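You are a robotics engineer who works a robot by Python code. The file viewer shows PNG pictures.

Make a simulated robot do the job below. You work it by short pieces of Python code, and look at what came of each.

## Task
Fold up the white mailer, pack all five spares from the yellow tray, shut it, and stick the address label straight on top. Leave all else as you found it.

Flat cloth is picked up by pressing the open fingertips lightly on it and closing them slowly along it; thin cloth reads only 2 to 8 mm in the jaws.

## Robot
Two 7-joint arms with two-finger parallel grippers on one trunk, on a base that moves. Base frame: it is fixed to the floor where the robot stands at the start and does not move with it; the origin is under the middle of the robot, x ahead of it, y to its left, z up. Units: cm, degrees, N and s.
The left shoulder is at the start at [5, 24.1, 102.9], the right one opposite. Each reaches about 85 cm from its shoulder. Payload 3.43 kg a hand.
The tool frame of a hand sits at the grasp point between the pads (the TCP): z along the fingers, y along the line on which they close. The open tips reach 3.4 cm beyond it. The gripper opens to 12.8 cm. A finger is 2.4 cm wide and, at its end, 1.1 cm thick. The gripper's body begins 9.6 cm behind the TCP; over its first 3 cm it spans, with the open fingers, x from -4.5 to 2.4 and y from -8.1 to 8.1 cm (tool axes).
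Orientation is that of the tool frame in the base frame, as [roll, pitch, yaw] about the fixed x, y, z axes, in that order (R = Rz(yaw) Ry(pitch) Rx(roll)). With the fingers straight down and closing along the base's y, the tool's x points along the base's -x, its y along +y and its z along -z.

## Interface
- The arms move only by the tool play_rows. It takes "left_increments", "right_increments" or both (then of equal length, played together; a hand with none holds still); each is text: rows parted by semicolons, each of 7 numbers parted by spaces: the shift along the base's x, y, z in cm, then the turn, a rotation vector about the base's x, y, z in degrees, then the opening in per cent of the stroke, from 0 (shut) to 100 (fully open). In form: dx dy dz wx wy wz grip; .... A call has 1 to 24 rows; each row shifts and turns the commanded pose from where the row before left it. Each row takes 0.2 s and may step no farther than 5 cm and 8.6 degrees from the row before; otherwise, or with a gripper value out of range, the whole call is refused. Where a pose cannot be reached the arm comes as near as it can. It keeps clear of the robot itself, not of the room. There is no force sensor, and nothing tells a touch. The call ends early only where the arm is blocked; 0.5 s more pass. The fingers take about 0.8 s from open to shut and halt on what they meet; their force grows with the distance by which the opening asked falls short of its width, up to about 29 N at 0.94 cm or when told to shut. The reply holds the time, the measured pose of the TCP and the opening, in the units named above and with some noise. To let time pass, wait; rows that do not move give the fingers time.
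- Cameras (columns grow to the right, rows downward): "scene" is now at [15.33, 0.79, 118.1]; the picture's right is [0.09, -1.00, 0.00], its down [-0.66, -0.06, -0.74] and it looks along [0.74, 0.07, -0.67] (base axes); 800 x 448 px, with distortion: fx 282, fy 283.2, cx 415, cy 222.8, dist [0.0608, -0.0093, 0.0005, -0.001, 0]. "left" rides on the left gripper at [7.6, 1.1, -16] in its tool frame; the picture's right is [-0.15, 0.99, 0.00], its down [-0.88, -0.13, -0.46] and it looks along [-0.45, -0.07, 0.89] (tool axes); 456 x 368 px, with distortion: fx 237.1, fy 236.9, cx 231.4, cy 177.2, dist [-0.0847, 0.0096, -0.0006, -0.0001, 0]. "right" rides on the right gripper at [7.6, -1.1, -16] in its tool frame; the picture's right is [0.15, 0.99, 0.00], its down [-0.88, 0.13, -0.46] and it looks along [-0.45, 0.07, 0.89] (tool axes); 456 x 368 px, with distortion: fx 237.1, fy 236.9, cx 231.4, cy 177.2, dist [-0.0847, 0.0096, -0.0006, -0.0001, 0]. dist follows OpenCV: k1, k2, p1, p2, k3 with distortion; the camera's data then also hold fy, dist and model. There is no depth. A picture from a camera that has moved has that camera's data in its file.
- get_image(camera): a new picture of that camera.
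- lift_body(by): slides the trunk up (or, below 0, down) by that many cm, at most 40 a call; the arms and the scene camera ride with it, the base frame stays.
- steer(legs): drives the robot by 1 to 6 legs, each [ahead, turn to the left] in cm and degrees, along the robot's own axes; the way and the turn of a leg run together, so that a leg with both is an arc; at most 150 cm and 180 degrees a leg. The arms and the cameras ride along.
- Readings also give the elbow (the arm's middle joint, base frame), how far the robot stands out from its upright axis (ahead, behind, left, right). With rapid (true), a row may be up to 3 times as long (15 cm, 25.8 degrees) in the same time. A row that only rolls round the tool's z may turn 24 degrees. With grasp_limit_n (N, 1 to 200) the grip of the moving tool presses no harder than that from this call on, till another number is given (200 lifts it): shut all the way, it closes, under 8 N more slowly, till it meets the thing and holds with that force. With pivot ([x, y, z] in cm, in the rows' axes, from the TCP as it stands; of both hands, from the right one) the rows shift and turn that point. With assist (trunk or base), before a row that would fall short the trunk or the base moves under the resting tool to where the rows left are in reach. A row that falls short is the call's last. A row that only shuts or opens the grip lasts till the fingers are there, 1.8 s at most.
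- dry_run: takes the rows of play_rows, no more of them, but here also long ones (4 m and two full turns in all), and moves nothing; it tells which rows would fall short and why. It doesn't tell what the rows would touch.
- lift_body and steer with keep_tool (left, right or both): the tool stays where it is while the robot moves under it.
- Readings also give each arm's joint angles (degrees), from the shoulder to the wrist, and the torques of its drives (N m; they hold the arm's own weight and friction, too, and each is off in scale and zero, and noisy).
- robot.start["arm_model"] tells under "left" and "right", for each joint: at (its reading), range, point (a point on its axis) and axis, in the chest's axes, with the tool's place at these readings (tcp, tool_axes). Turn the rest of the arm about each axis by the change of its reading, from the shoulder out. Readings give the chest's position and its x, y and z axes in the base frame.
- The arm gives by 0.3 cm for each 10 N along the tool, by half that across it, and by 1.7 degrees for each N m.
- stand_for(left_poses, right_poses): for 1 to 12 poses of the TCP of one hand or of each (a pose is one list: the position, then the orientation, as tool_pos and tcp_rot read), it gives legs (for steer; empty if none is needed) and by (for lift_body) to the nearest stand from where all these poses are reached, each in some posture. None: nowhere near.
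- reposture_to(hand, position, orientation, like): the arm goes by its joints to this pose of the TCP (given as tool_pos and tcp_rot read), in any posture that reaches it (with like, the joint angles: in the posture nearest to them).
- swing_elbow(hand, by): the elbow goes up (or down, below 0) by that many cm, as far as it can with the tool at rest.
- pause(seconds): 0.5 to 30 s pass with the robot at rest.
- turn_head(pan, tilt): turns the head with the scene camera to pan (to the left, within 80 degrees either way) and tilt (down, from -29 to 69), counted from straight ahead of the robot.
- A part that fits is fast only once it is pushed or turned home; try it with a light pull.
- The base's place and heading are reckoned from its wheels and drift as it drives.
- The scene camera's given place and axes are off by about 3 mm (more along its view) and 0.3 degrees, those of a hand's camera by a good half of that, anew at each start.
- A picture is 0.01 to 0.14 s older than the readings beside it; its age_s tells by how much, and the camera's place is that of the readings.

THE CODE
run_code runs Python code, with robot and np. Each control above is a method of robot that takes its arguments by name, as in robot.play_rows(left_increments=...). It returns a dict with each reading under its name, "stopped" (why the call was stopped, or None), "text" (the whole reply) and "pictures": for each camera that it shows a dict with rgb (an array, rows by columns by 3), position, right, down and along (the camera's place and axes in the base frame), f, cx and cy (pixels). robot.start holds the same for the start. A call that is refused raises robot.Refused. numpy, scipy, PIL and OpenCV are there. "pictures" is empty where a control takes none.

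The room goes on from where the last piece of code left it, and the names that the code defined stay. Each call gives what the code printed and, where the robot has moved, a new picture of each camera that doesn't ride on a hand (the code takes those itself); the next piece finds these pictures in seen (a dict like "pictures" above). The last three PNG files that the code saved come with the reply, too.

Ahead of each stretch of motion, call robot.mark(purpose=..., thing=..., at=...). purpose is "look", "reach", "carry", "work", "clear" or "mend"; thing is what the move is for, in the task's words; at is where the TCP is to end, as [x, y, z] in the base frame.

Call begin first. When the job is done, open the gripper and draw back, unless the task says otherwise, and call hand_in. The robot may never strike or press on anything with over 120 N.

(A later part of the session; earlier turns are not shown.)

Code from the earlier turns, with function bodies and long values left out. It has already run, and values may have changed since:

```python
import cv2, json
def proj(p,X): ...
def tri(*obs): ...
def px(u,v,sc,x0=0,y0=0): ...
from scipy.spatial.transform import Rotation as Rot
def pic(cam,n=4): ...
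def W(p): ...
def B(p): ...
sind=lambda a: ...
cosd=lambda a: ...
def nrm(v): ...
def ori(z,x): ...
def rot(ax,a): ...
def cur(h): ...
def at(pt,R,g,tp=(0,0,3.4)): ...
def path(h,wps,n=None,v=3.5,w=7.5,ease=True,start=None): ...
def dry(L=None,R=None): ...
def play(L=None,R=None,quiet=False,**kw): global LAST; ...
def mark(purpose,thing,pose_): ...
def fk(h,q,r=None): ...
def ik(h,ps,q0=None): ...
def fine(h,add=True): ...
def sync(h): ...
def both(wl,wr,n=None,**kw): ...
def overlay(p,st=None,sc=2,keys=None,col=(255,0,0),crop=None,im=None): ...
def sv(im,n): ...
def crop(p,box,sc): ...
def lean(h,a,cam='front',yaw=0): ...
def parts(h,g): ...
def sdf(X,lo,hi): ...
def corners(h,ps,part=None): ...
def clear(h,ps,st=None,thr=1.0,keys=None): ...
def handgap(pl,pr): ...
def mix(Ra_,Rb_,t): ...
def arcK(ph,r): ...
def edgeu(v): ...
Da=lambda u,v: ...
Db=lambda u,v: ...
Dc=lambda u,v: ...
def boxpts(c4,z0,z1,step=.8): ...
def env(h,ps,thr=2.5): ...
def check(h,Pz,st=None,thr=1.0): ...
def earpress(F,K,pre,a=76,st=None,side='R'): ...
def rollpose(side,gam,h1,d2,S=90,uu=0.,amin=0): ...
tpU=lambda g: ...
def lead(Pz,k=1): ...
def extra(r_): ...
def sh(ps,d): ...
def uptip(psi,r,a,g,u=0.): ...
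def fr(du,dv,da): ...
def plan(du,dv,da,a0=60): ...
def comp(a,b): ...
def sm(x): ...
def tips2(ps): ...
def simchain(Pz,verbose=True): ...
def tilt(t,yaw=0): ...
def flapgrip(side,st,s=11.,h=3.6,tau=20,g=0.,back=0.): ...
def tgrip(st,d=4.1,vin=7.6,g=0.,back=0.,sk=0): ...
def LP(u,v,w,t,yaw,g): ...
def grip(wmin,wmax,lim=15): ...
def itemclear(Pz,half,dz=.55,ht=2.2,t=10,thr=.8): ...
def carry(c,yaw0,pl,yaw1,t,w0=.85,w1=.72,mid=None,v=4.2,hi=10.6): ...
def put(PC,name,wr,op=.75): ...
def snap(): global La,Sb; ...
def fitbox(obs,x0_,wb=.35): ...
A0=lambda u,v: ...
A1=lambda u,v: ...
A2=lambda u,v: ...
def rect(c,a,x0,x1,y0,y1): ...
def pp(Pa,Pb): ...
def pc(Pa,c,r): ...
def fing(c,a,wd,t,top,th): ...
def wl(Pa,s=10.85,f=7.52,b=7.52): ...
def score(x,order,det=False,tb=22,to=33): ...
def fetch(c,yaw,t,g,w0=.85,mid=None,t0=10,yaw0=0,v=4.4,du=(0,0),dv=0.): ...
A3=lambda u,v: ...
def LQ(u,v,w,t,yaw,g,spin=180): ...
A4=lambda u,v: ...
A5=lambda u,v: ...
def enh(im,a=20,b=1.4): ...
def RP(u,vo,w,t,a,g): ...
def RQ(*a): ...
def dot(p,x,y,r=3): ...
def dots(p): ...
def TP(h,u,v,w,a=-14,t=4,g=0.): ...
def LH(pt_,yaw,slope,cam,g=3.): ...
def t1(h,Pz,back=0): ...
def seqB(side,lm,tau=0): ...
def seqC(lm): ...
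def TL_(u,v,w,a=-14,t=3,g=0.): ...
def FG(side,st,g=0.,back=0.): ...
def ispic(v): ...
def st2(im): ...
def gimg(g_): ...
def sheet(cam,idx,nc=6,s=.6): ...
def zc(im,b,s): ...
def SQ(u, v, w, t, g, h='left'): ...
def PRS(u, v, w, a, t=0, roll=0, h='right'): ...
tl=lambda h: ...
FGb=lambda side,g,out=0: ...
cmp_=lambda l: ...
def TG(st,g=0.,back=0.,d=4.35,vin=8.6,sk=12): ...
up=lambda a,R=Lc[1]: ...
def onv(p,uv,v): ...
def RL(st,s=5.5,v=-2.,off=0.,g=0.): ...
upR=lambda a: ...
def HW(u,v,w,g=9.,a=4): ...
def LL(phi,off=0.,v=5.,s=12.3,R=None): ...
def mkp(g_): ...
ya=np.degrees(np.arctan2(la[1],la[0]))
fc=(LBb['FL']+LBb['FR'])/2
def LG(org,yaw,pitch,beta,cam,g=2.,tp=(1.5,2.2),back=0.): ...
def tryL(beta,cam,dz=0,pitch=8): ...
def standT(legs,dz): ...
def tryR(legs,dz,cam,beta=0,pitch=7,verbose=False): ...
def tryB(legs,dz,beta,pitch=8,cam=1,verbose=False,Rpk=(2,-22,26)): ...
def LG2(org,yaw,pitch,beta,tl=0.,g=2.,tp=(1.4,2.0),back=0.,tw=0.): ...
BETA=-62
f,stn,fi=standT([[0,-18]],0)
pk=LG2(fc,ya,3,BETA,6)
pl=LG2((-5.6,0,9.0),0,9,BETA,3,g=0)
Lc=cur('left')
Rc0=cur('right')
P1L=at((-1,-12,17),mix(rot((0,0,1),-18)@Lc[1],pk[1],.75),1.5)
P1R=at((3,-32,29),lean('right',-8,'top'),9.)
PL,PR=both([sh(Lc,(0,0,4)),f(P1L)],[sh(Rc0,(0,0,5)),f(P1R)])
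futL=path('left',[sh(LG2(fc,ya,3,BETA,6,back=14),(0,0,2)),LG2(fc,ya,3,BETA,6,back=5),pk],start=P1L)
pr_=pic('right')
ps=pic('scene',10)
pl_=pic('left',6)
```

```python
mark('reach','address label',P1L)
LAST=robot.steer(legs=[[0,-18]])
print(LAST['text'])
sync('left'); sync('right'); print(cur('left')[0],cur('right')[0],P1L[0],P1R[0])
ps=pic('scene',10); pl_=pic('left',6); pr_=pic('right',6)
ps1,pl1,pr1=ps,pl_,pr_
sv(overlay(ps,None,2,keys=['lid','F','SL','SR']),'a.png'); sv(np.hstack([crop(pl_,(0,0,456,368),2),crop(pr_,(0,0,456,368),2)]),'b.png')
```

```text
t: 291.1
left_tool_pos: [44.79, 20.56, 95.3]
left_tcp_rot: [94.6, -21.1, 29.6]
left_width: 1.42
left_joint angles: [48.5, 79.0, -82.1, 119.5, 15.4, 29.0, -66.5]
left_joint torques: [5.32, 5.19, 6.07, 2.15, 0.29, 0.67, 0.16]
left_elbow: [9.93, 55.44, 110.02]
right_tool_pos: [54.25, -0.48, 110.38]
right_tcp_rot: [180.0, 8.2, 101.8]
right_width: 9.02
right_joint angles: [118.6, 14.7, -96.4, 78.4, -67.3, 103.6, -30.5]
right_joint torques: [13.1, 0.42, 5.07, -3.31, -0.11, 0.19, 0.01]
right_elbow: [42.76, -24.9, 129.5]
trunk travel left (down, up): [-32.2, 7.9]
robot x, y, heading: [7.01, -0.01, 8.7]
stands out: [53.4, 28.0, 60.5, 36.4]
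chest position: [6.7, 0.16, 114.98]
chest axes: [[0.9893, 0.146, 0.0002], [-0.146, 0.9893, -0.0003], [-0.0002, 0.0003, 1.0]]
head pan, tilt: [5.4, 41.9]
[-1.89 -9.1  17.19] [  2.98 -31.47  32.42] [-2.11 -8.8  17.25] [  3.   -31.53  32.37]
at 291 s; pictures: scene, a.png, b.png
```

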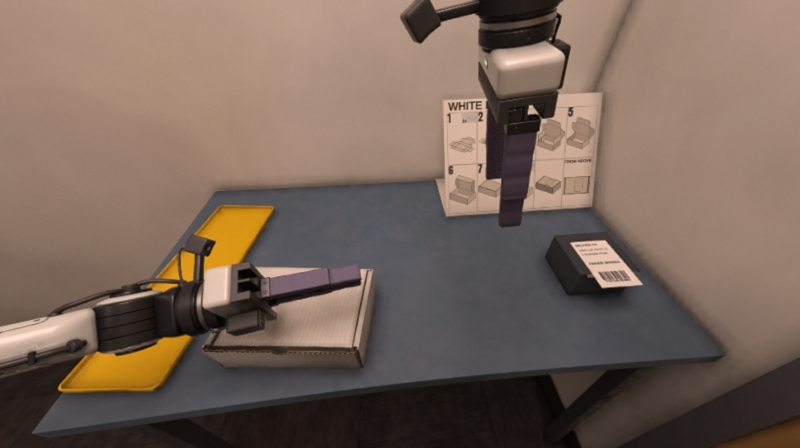

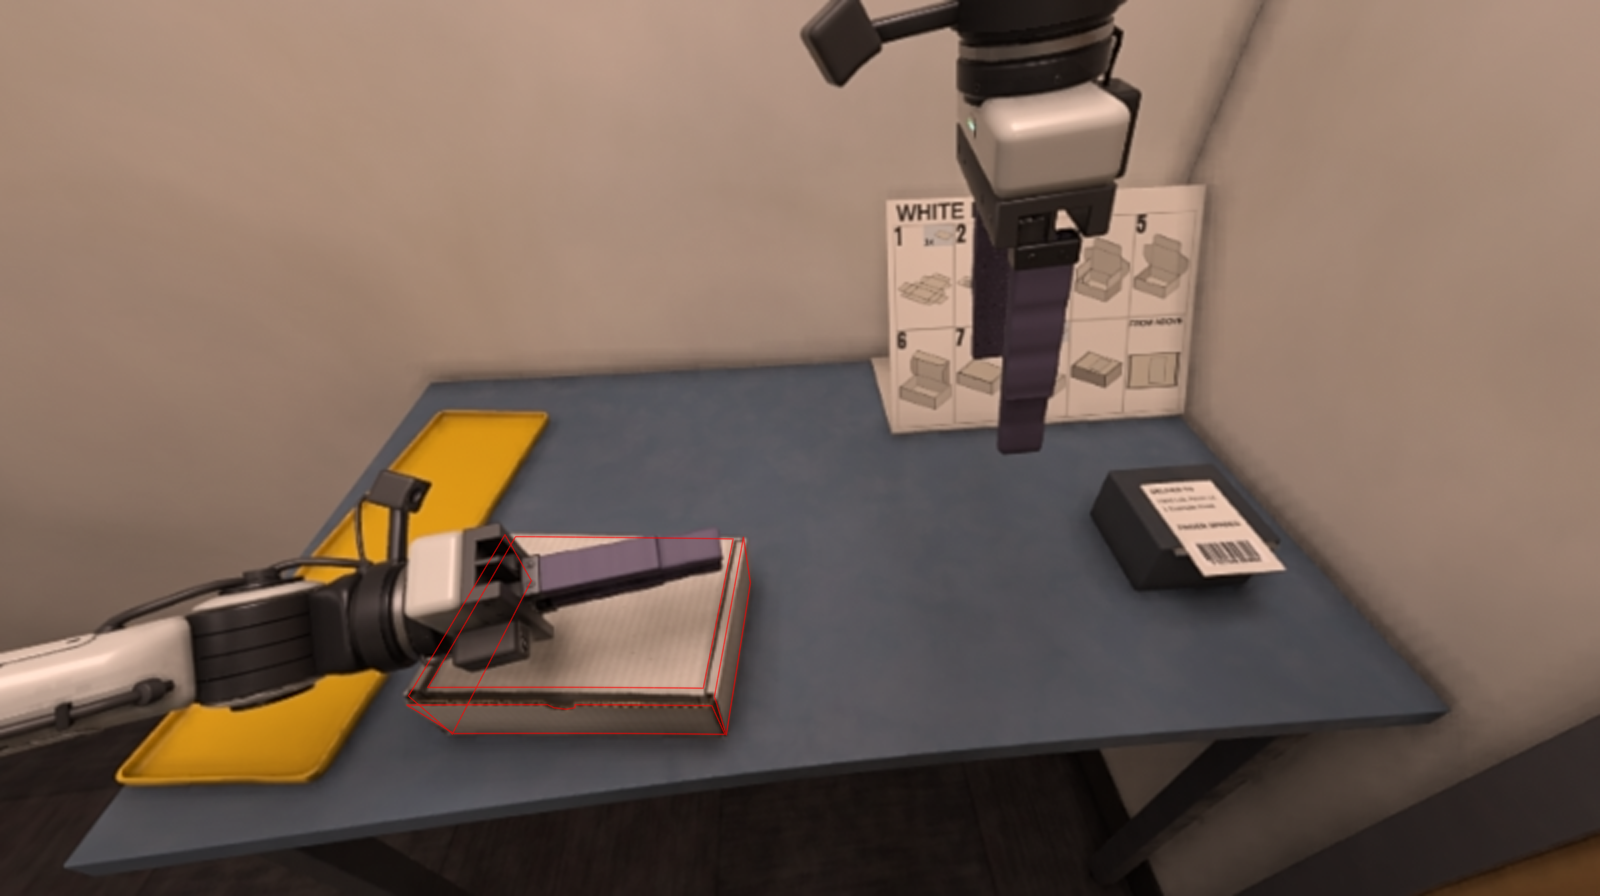

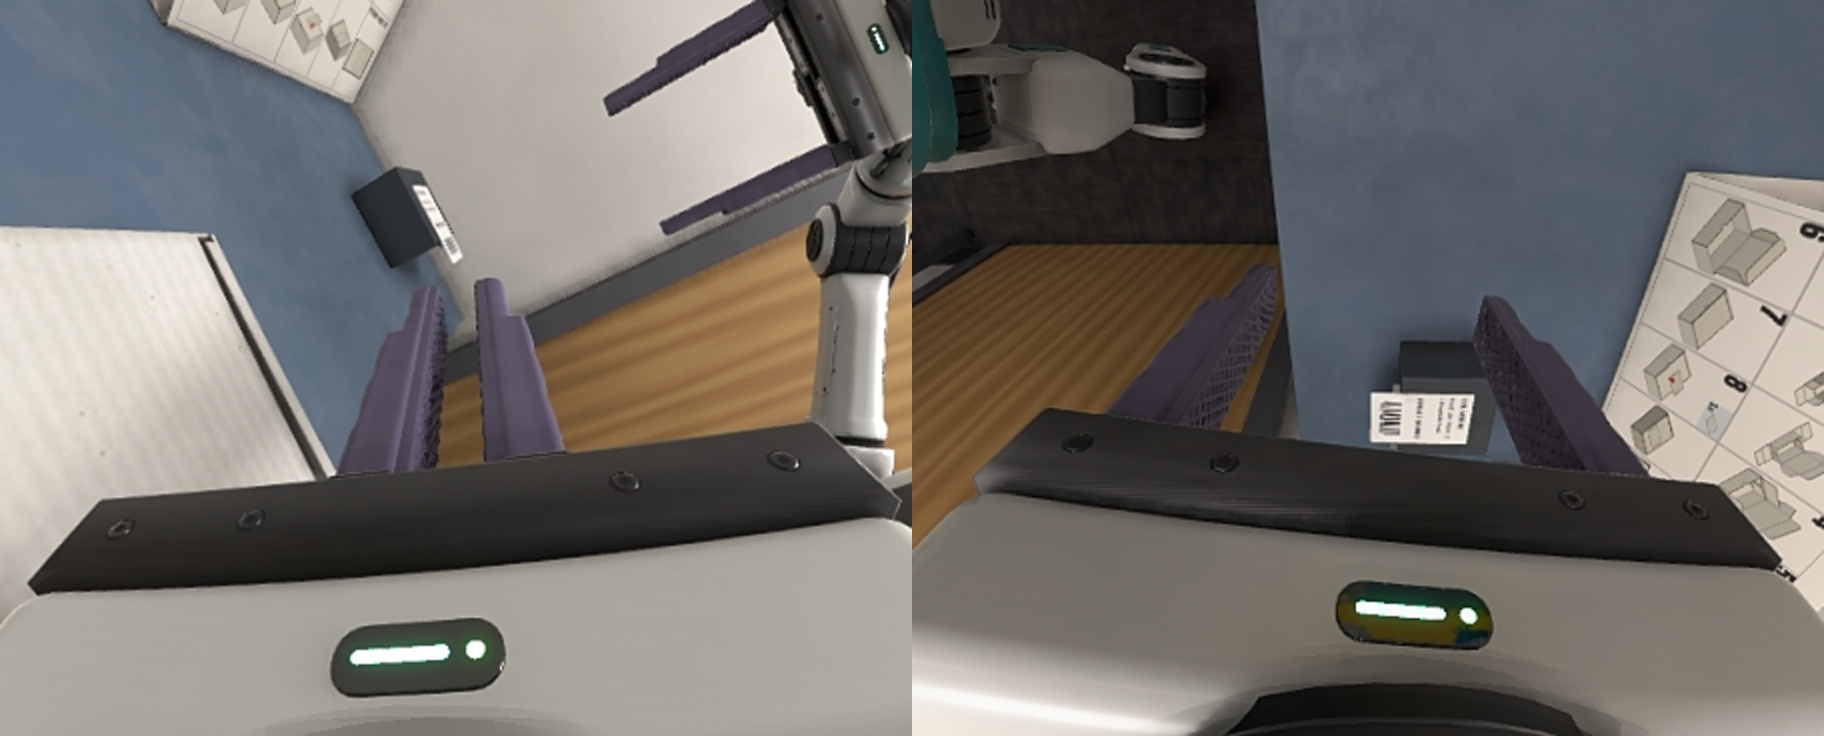

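```python
sv(crop(ps1,(555,225,655,305),12),'a.png'); sv(crop(pl1,(170,75,250,145),14),'b.png'); sv(crop(pr1,(218,165,298,235),14),'c.png')
```

```text
at 291 s; pictures: a.png, b.png, c.png
```

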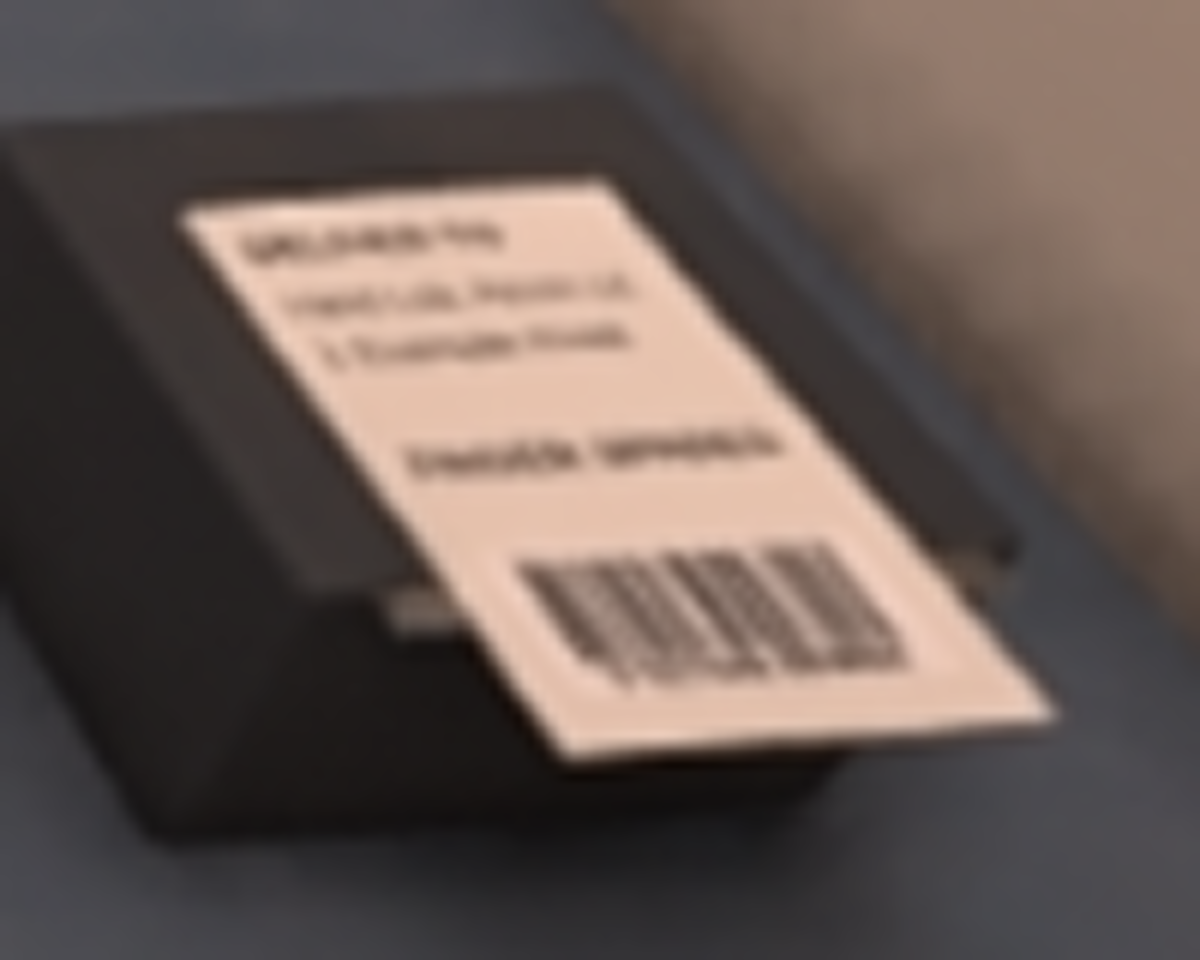

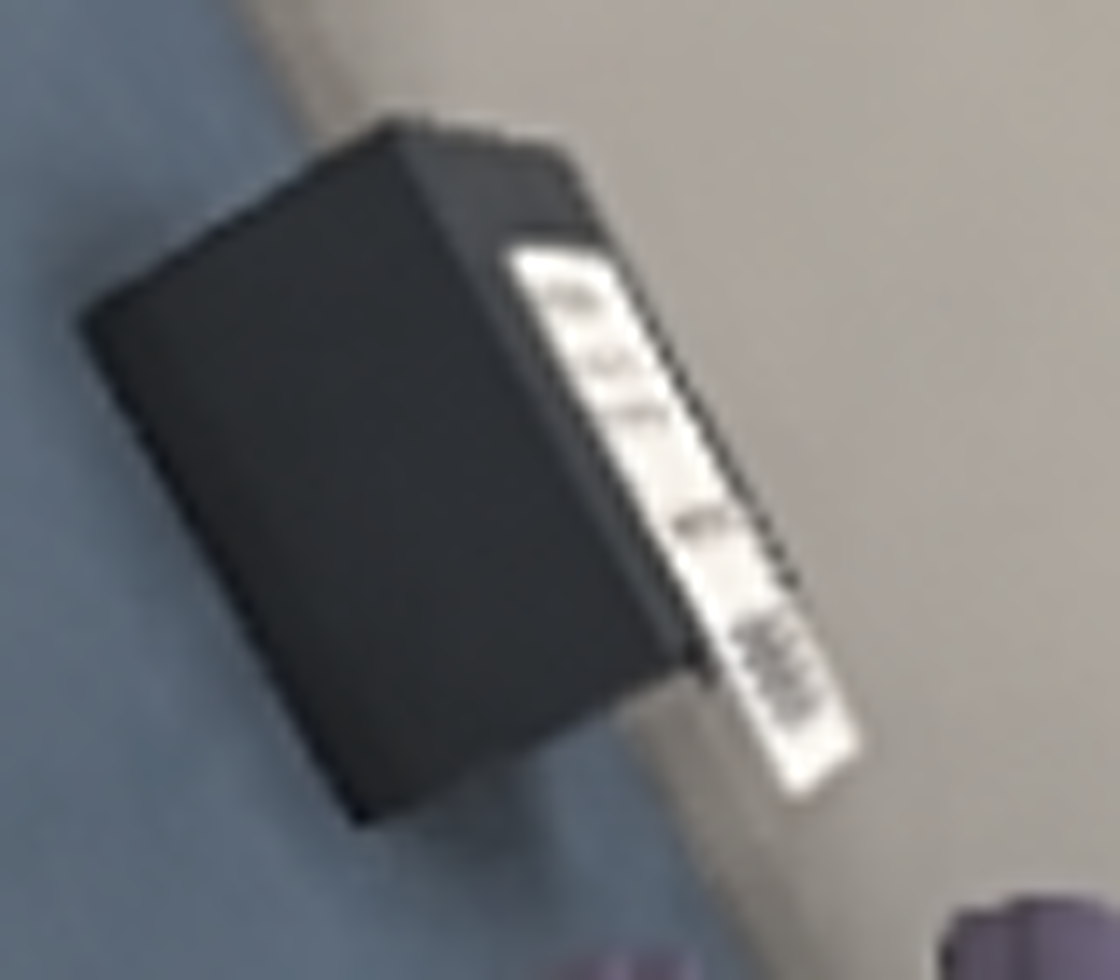

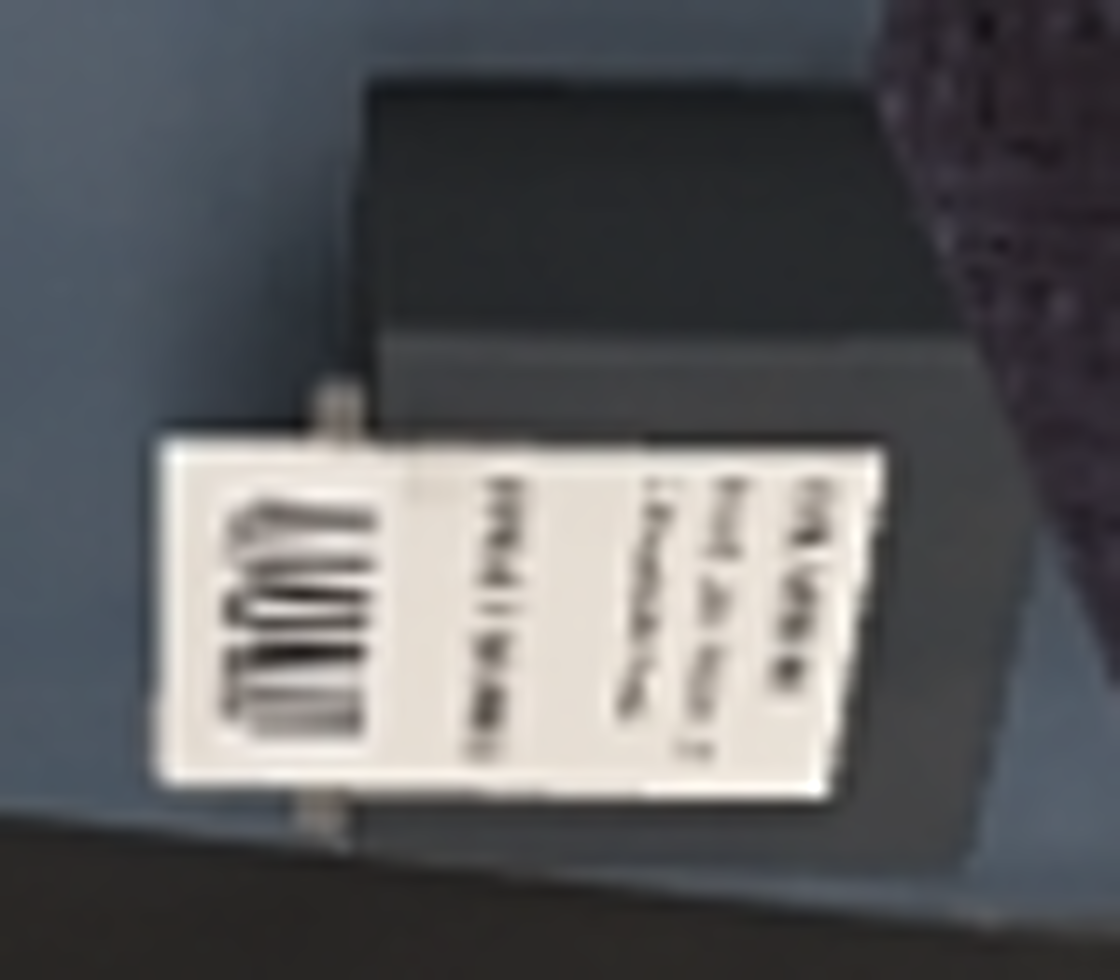

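```python
S_=lambda x,y:(ps1,px(x,y,12,555,225)); L_=lambda x,y:(pl1,px(x,y,14,170,75)); R__=lambda x,y:(pr1,px(x,y,14,218,165))
LBn={}
for k,o_ in dict(FL=[S_(566,762),L_(793,803),R__(158,438)],FR=[S_(1062,718),L_(862,750),R__(156,785)],BL=[S_(178,210),L_(507,250),R__(887,450)],BR=[S_(606,178),L_(607,254),R__(829,800)],
                 barFL=[S_(398,634),R__(317,380)],barBL=[S_(385,598),R__(365,380)],dFL=[S_(308,596),L_(677,662),R__(380,332)],dFLb=[S_(160,845),L_(358,828),R__(368,78)]).items():
    X_,e_=tri(*o_); LBn[k]=B(X_); print(k,B(X_),e_)
ax=(LBn['BL']+LBn['BR']-LBn['FL']-LBn['FR'])/2; la=(LBn['FL']+LBn['BL']-LBn['FR']-LBn['BR'])/2
print(np.linalg.norm(ax),np.linalg.norm(la),np.degrees(np.arctan2(ax[1],ax[0])),np.degrees(np.arctan2(-la[0],la[1])),(LBn['FL']+LBn['FR'])/2)
for k in('barFL','barBL','dFL'): d_=LBn[k]-(LBn['FL']+LBn['FR'])/2; print(k,d_@nrm(ax),d_@nrm(la),d_[2])
```

```text
FL [  4.76 -54.62   7.63] [0.32, 0.23, 0.18]
FR [  5.72 -62.15   7.75] [0.27, 0.23, 0.16]
BL [ 16.08 -53.11   7.79] [0.26, 0.2, 0.15]
BR [ 17.07 -60.78   7.82] [0.27, 0.22, 0.17]
barFL [  7.3  -53.64   6.84] [0.01, 0.01]
barBL [  8.08 -53.74   6.69] [0.07, 0.07]
dFL [  7.85 -52.18   7.45] [0.26, 0.18, 0.19]
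dFLb [  7.92 -52.27   0.4 ] [0.27, 0.23, 0.17]
11.42748153661855 7.664562926555714 7.265585761196363 7.334070934253382 [  5.24 -58.39   7.69]
barFL 2.6383771041696606 4.45689308960316 -0.8503135444487668
barBL 3.3980856913032267 4.25388885154593 -0.9933699819896731
dFL 3.3782088244133197 5.82213322394892 -0.2396836222287675
at 291 s; pictures: none, as the robot has not moved
```

```python
fc=np.array([5.24,-58.39,7.5]); ya=7.3
def drawhand(im,p,h,ps_,sc,col=(0,255,0)):
    import itertools
    pp,R,g=ps_
    for nm,bs in parts(h,g).items():
        for lo,hi in bs:
            C_=np.array(list(itertools.product(*zip(lo,hi))))
            for i in range(8):
                for j in range(i+1,8):
                    if (C_[i]!=C_[j]).sum()==1:
                        X_=W((C_[i]+np.linspace(0,1,6)[:,None]*(C_[j]-C_[i]))@R.T+pp)
                        if (((X_-p['position'])@p['along'])>3).all(): cv2.polylines(im,[np.round(((proj(p,X_)+.5)*sc-.5)*16).astype(np.int32)],False,col,1,cv2.LINE_AA,4)
    return im
im=drawhand(crop(ps1,(0,0,800,448),4),ps1,'left',cur('left'),4); sv(im[900:1500,300:1500],'a.png')
im=drawhand(crop(pl1,(0,0,456,368),4),pl1,'right',cur('right'),4); sv(im[0:700,1100:],'b.png')
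BETA=-64; TP=(1.2,1.4); TL=5
pk=LG2(fc,ya,0,BETA,TL,g=2.4,tp=TP); pre=LG2(fc,ya,0,BETA,TL,g=2.4,tp=TP,back=6)
print('low',corners('left',pk,['body','cam'])[:,2].min(),corners('left',pre,['body','cam'])[:,2].min())
PL=path('left',[at((-2,-30,15.5),mix(cur('left')[1],pk[1],.7),2.),sh(LG2(fc,ya,0,BETA,TL,g=2.4,tp=TP,back=13),(0,0,1.5)),pre])
print(len(PL),[handgap(a,cur('right')) for a in PL]); check('left',PL,thr=2); dry(PL+[pk])
```

```text
low 1.8589007086956855 2.381835165181635
14 [19.3, 16.6, 14.3, 12.6, 11.5, 11.2, 11.1, 10.1, 9.5, 10.0, 11.1, 12.1, 12.6, 13.0]
left 12 {'bodylow': 2.84}
left 13 {'bodylow': 2.38}
every row is in reach
at 291 s; pictures: scene, a.png, b.png
```

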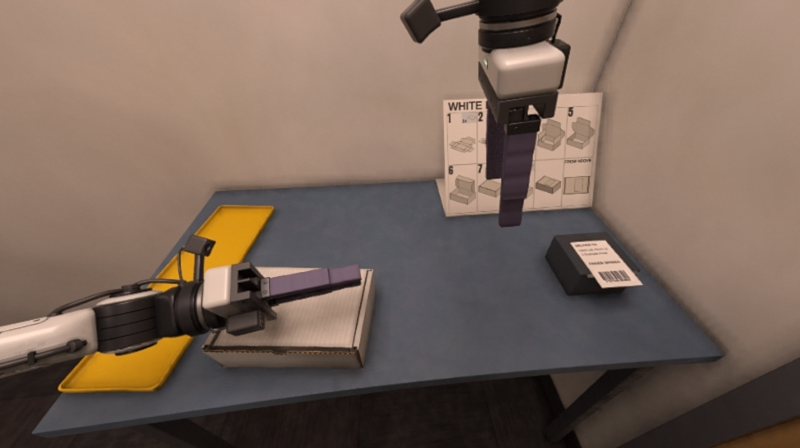

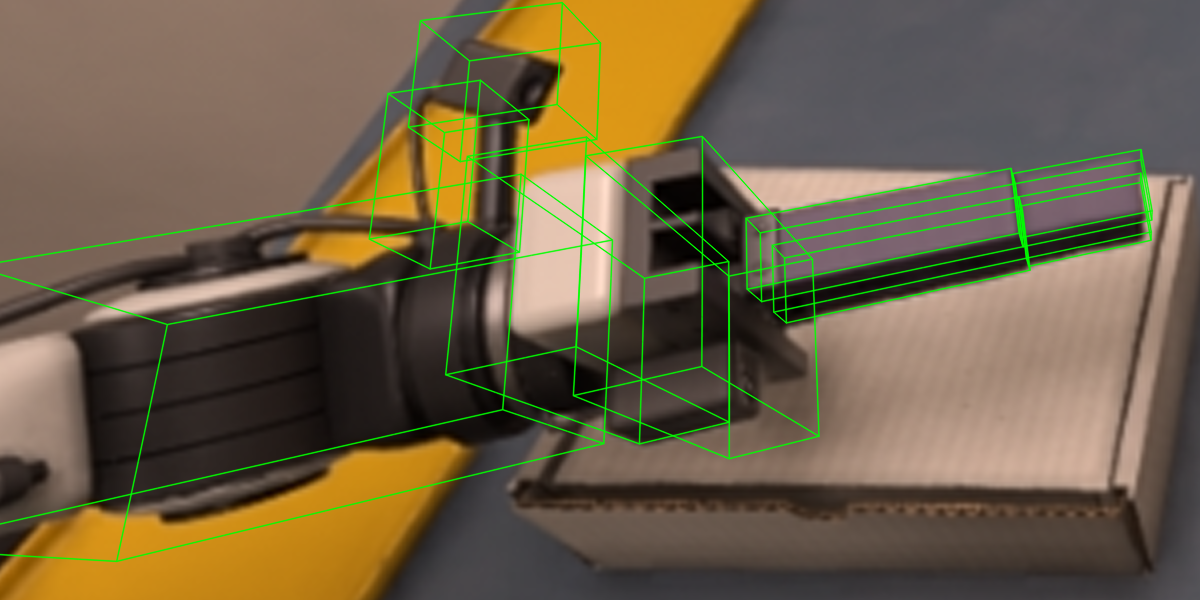

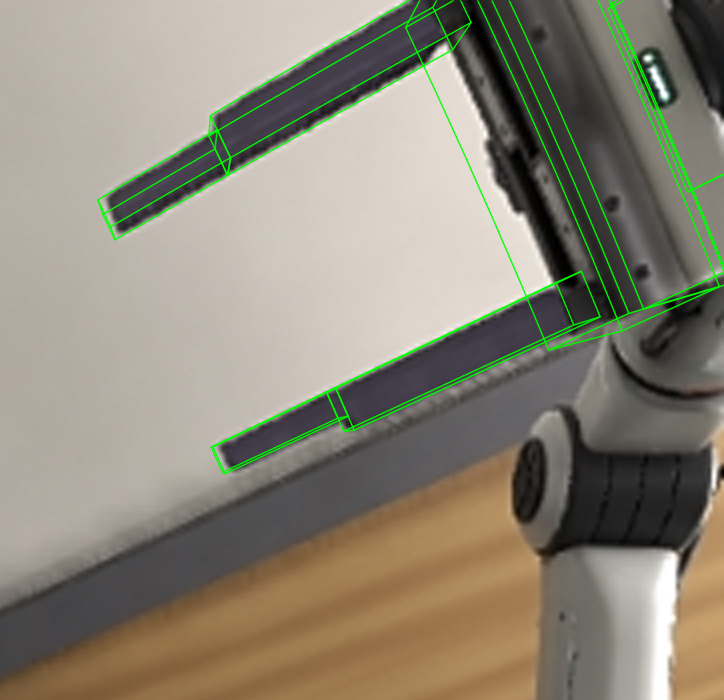

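```python
def armgap(h,Pz,q=None):
    out=[]
    for p_ in Pz:
        q,e=ik(h,p_,q); pts=fk(h,q)[2]; X_=pts[3]+np.linspace(0,1,15)[:,None]*(pts[5]-pts[3])
        out.append(round(float(sdf(X_,(-8.3,-12.4,0),(8,12.4,7.8)).min()-6),1))
    return out,q.round(0),pts[3].round(0)
g_=armgap('left',PL); print(g_)
if min(g_[0])>2.5:
    mark('reach','address label',pk)
    play(PL)
    ps=pic('scene',8); pl_=pic('left',6); pr_=pic('right',6); print(B(LAST['left_elbow']))
    sv(crop(ps,(380,200,680,380),5),'a.png'); sv(np.hstack([crop(pl_,(0,0,456,368),2),crop(pr_,(0,0,456,368),2)]),'b.png'); sv(crop(pl_,(150,0,330,200),5),'c.png')
```

```text
([5.2, 5.3, 5.4, 5.5, 5.7, 5.8, 5.5, 4.9, 4.8, 5.3, 6.2, 6.7, 6.3, 6.0], array([ 16.,  -8., -54.,  82.,  -1., -13., -81.]), array([-28.,  -4.,   8.]))
left tcp [  1.33 -49.22   8.51] err [ 0.21 -0.2   0.19] rot err [ 0.19 -0.11 -0.01] w 2.36 q [18.4, -7.0, -56.3, 82.0, -8.7, -13.8, -70.0] tau [7.03, -8.24, 1.48, 6.26, -0.18, 0.87, 0.1]
right tcp [  2.91 -31.65  32.37] err [-0.07 -0.18 -0.05] rot err [-0.2  -0.01 -0.06] w 9.02 q [118.6, 14.7, -96.4, 78.4, -67.3, 103.6, -30.5] tau [12.99, 1.27, 5.41, -2.9, -0.04, 0.1, -0.01]
[-26.24  -3.31   8.68]
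at 295 s; pictures: scene, a.png, b.png, c.png
```

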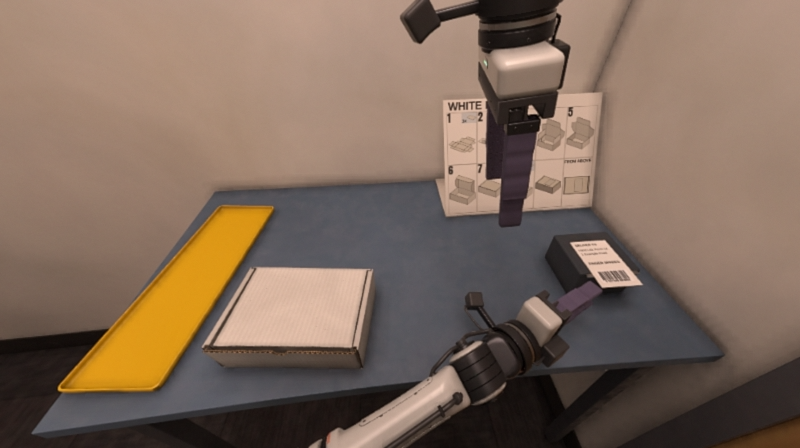

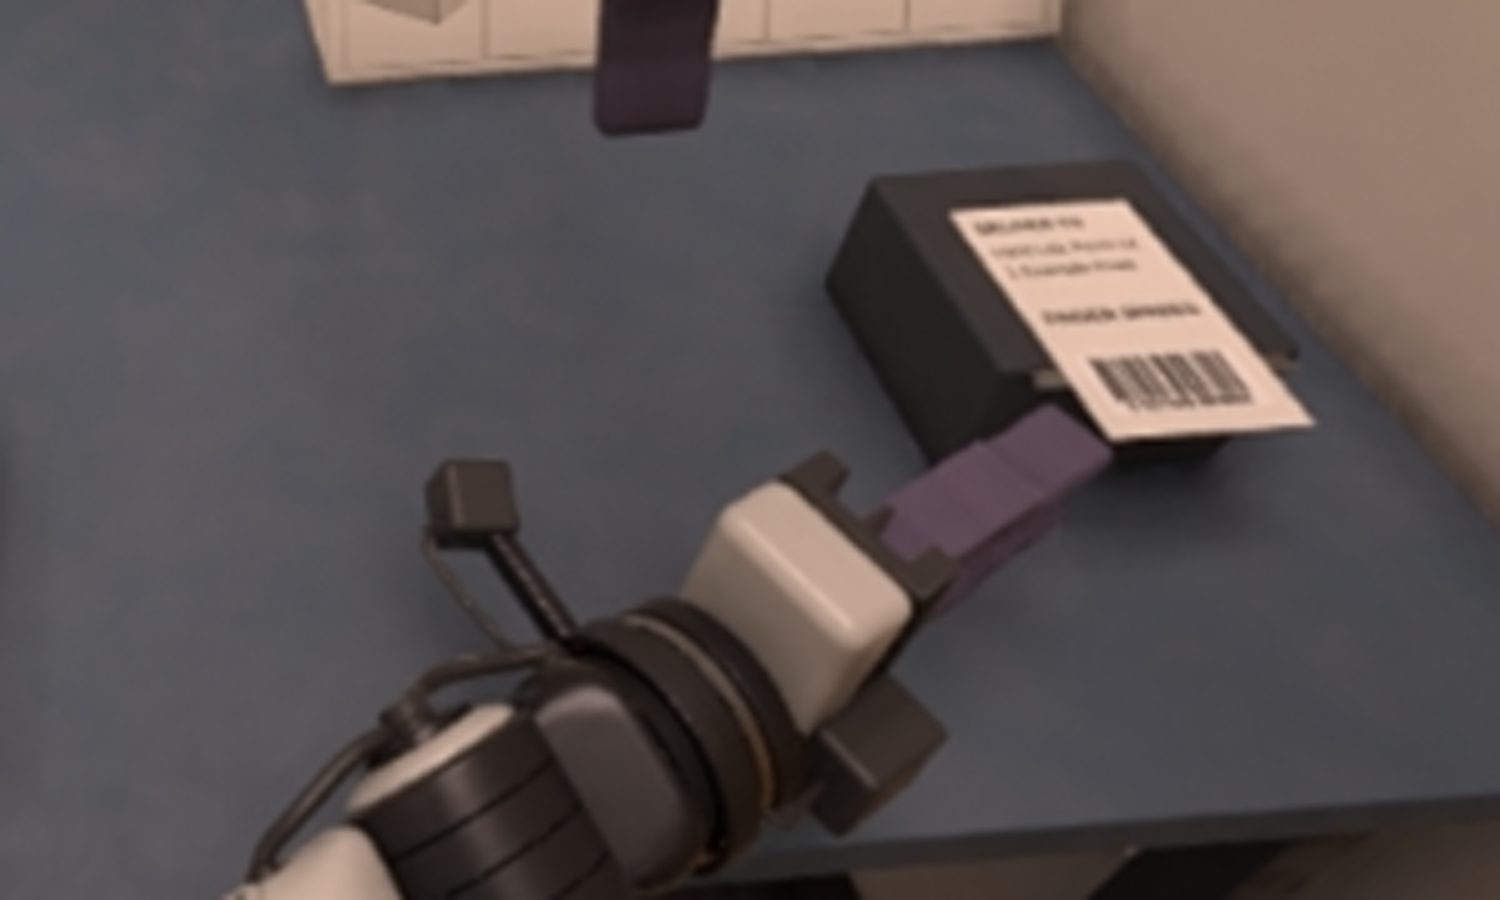

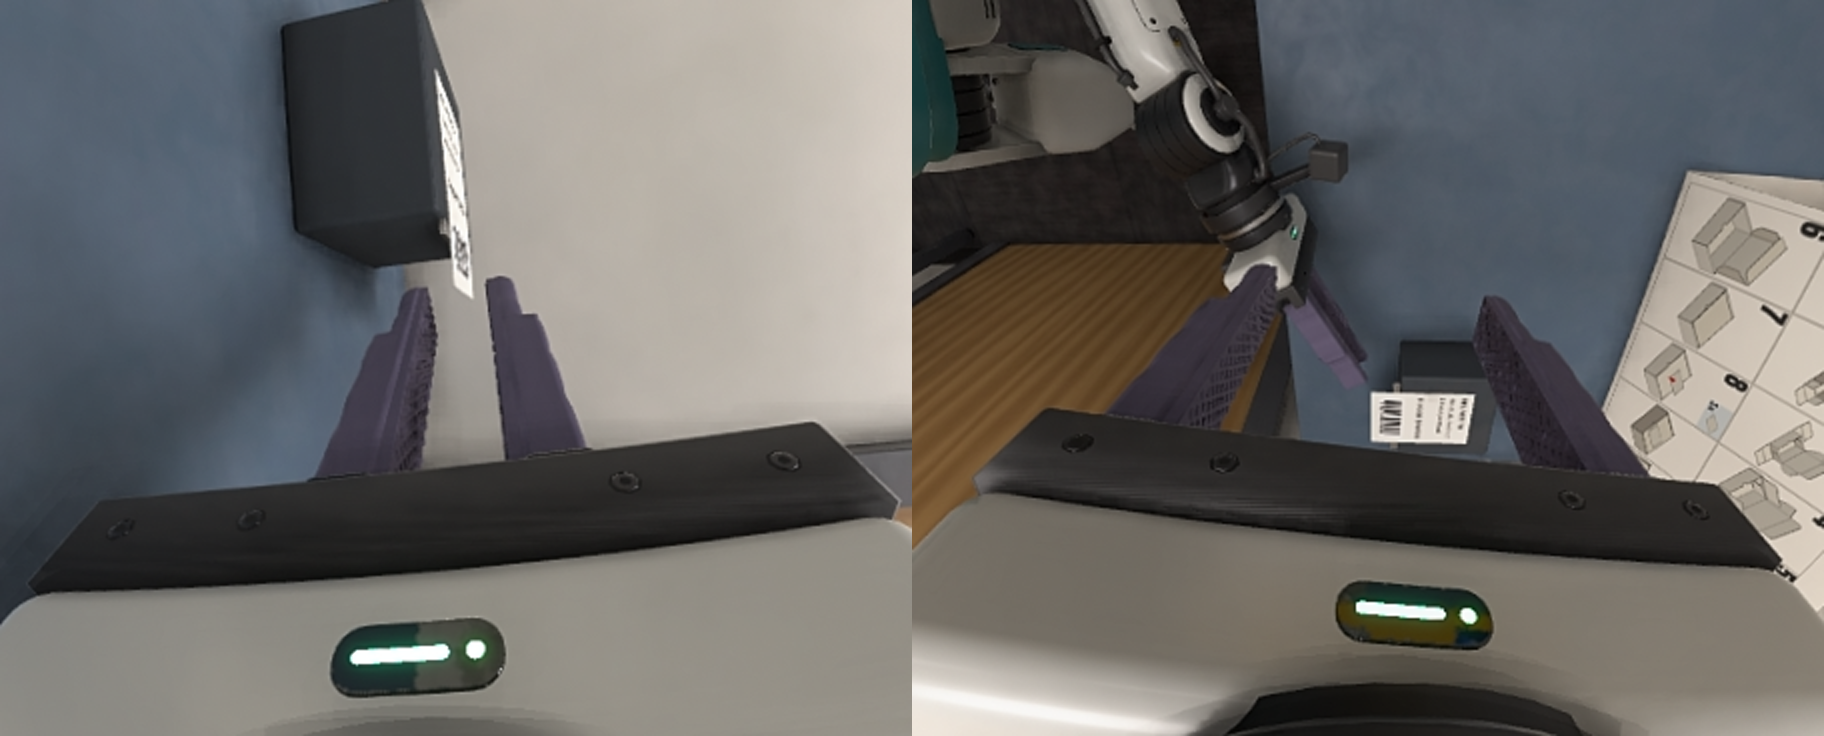

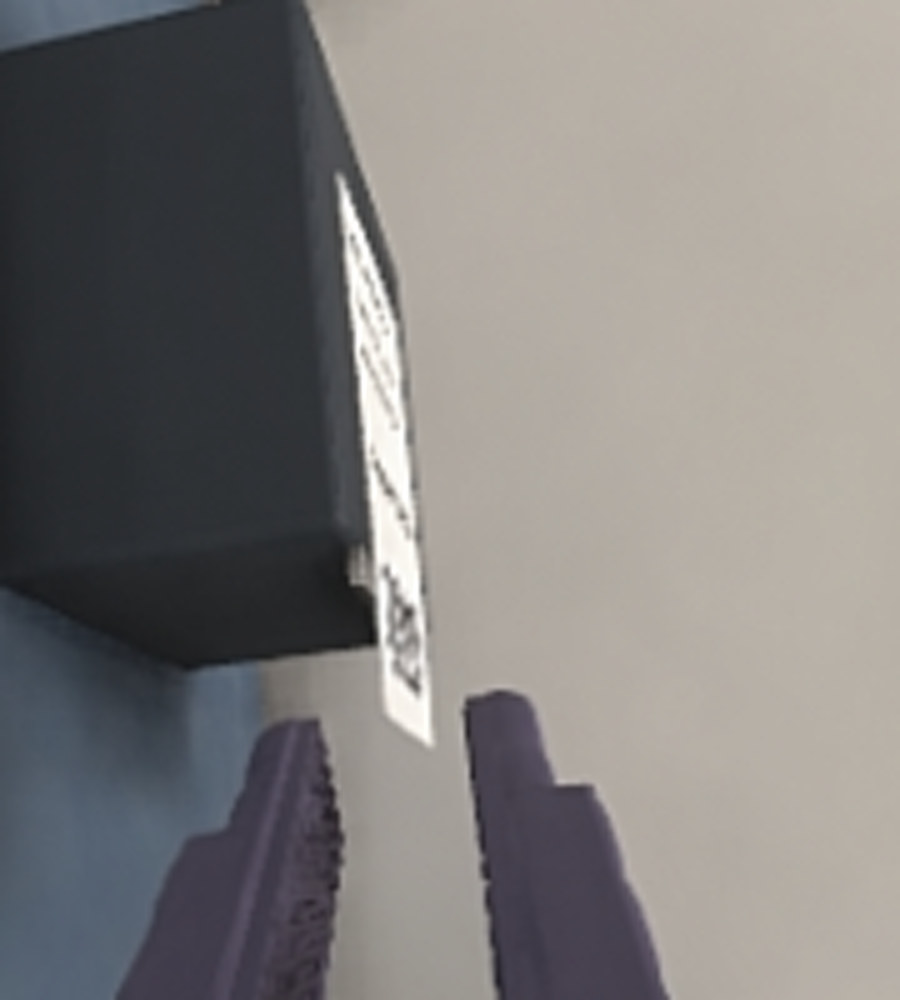

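```python
ps2,pl2,pr2=ps,pl_,pr_
L2_=lambda x,y:(pl2,px(x,y,5,150,0))
for k,o_ in dict(FL=[S_(566,762),L2_(386,715),R__(158,438)],FR=[S_(1062,718),L2_(433,749),R__(156,785)],BL=[S_(178,210),L2_(337,170),R__(887,450)],barFL=[S_(398,634),R__(317,380),L2_(358,585)]).items():
    X_,e_=tri(*o_); print(k,B(X_),e_, 'hand cams only',B(tri(*[x for x in o_ if x[0] is not ps1])[0]),'L+scene',B(tri(*[x for x in o_ if x[0] is not pr1])[0]))
pf,Rf=fine('left'); print(pf,cur('left')[0],np.degrees(Rot.from_matrix(Rf@cur('left')[1].T).as_rotvec()))
im=drawhand(crop(pl2,(0,0,456,368),5),pl2,'left',(pk[0],pk[1],0.),5); sv(im[300:1000,850:1600],'a.png')
im=drawhand(crop(pr2,(0,0,456,368),10),pr2,'left',(pf,Rf,2.36),10,(255,0,0)); im=drawhand(im,pr2,'left',(pk[0],pk[1],0.),10); sv(im[1400:2400,1800:3000],'b.png')
```

```text
FL [  4.75 -54.65   7.54] [0.26, 0.16, 0.18] hand cams only [  4.83 -54.51   7.71] L+scene [  4.59 -54.54   7.63]
FR [  5.72 -62.26   7.58] [0.18, 0.12, 0.15] hand cams only [  5.77 -62.09   7.7 ] L+scene [  5.61 -62.2    7.64]
BL [ 16.08 -53.24   7.62] [0.12, 0.14, 0.2] hand cams only [ 16.11 -53.21   7.67] L+scene [ 15.82 -53.12   7.74]
barFL [  7.05 -53.24   7.44] [0.18, 0.18, 0.13] hand cams only [  7.1  -53.15   7.55] L+scene [  6.87 -53.12   7.54]
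[  1.07 -49.13   8.47] [  1.11 -49.02   8.32] [ 0.1  -0.09 -0.03]
at 295 s; pictures: a.png, b.png
```

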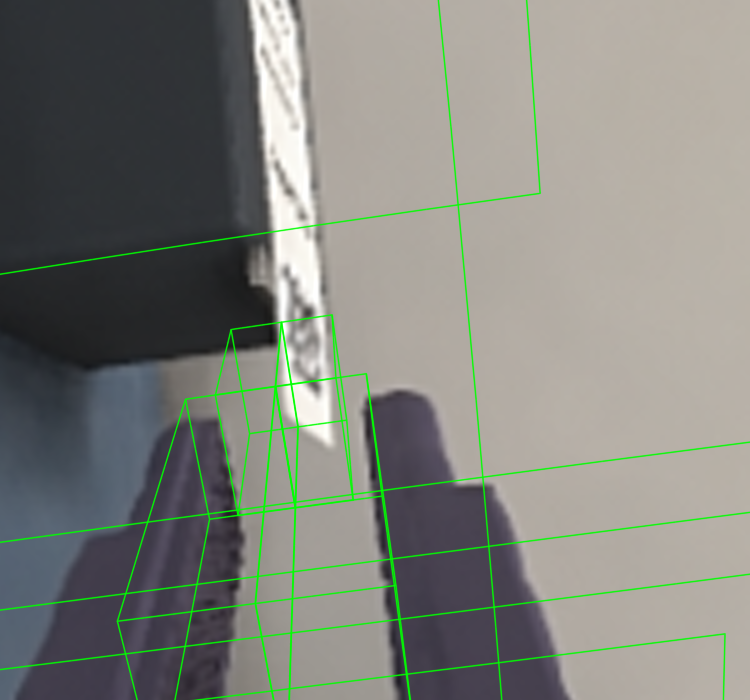

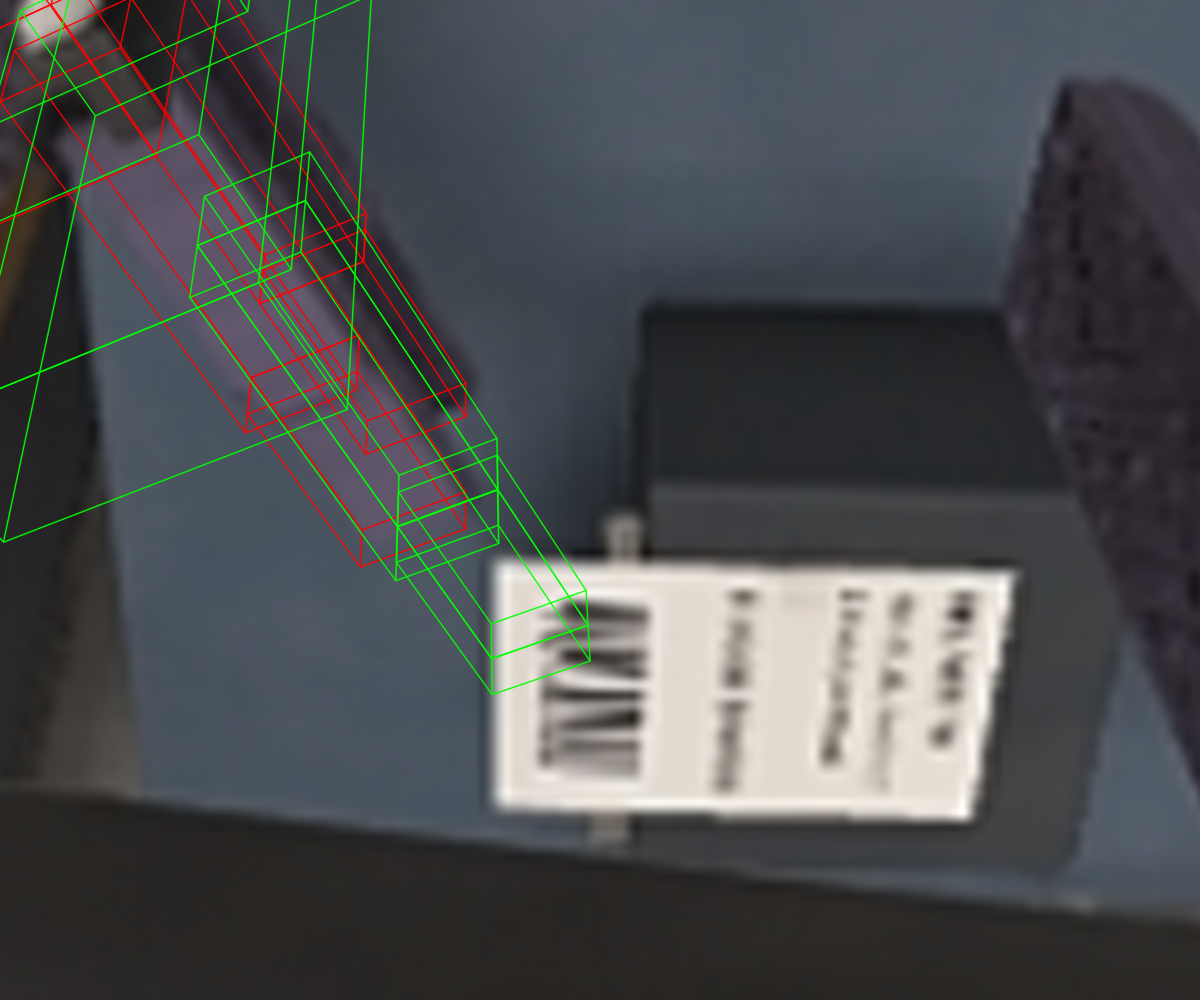

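```python
fc=np.array([5.24,-58.42,7.48]); TP=(1.0,1.3)
pk=LG2(fc,ya,0,BETA,TL,g=2.4,tp=TP)
PL=path('left',[pk],n=4)
PL+=[(pk[0],pk[1],1.2),(pk[0],pk[1],0.),(pk[0],pk[1],0.)]
dry(PL)
mark('reach','address label',pk)
play(PL)
ps=pic('scene',8); pl_=pic('left',6); pr_=pic('right',6); print(fine('left')[0],pk[0])
sv(crop(ps,(520,215,680,345),8),'a.png'); sv(crop(pr_,(180,140,300,240),10),'b.png'); sv(crop(pl_,(150,0,330,200),5),'c.png')
```

```text
every row is in reach
left tcp [  4.15 -54.19   7.89] err [-0.05 -0.01  0.11] rot err [ 0.05 -0.44 -0.11] w 0.03 q [32.6, -13.1, -66.8, 63.2, -48.4, -12.2, -16.4] tau [7.61, -8.59, 2.49, 4.02, -0.27, 0.24, 0.29]
right tcp [  2.82 -31.52  32.49] err [-0.15 -0.05  0.07] rot err [-0.2  -0.01 -0.06] w 9.02 q [118.6, 14.7, -96.4, 78.4, -67.3, 103.6, -30.5] tau [13.27, 1.17, 5.46, -2.83, -0.05, 0.14, -0.04]
[  4.03 -54.27   7.88] [  4.21 -54.17   7.78]
at 298 s; pictures: scene, a.png, b.png, c.png
```

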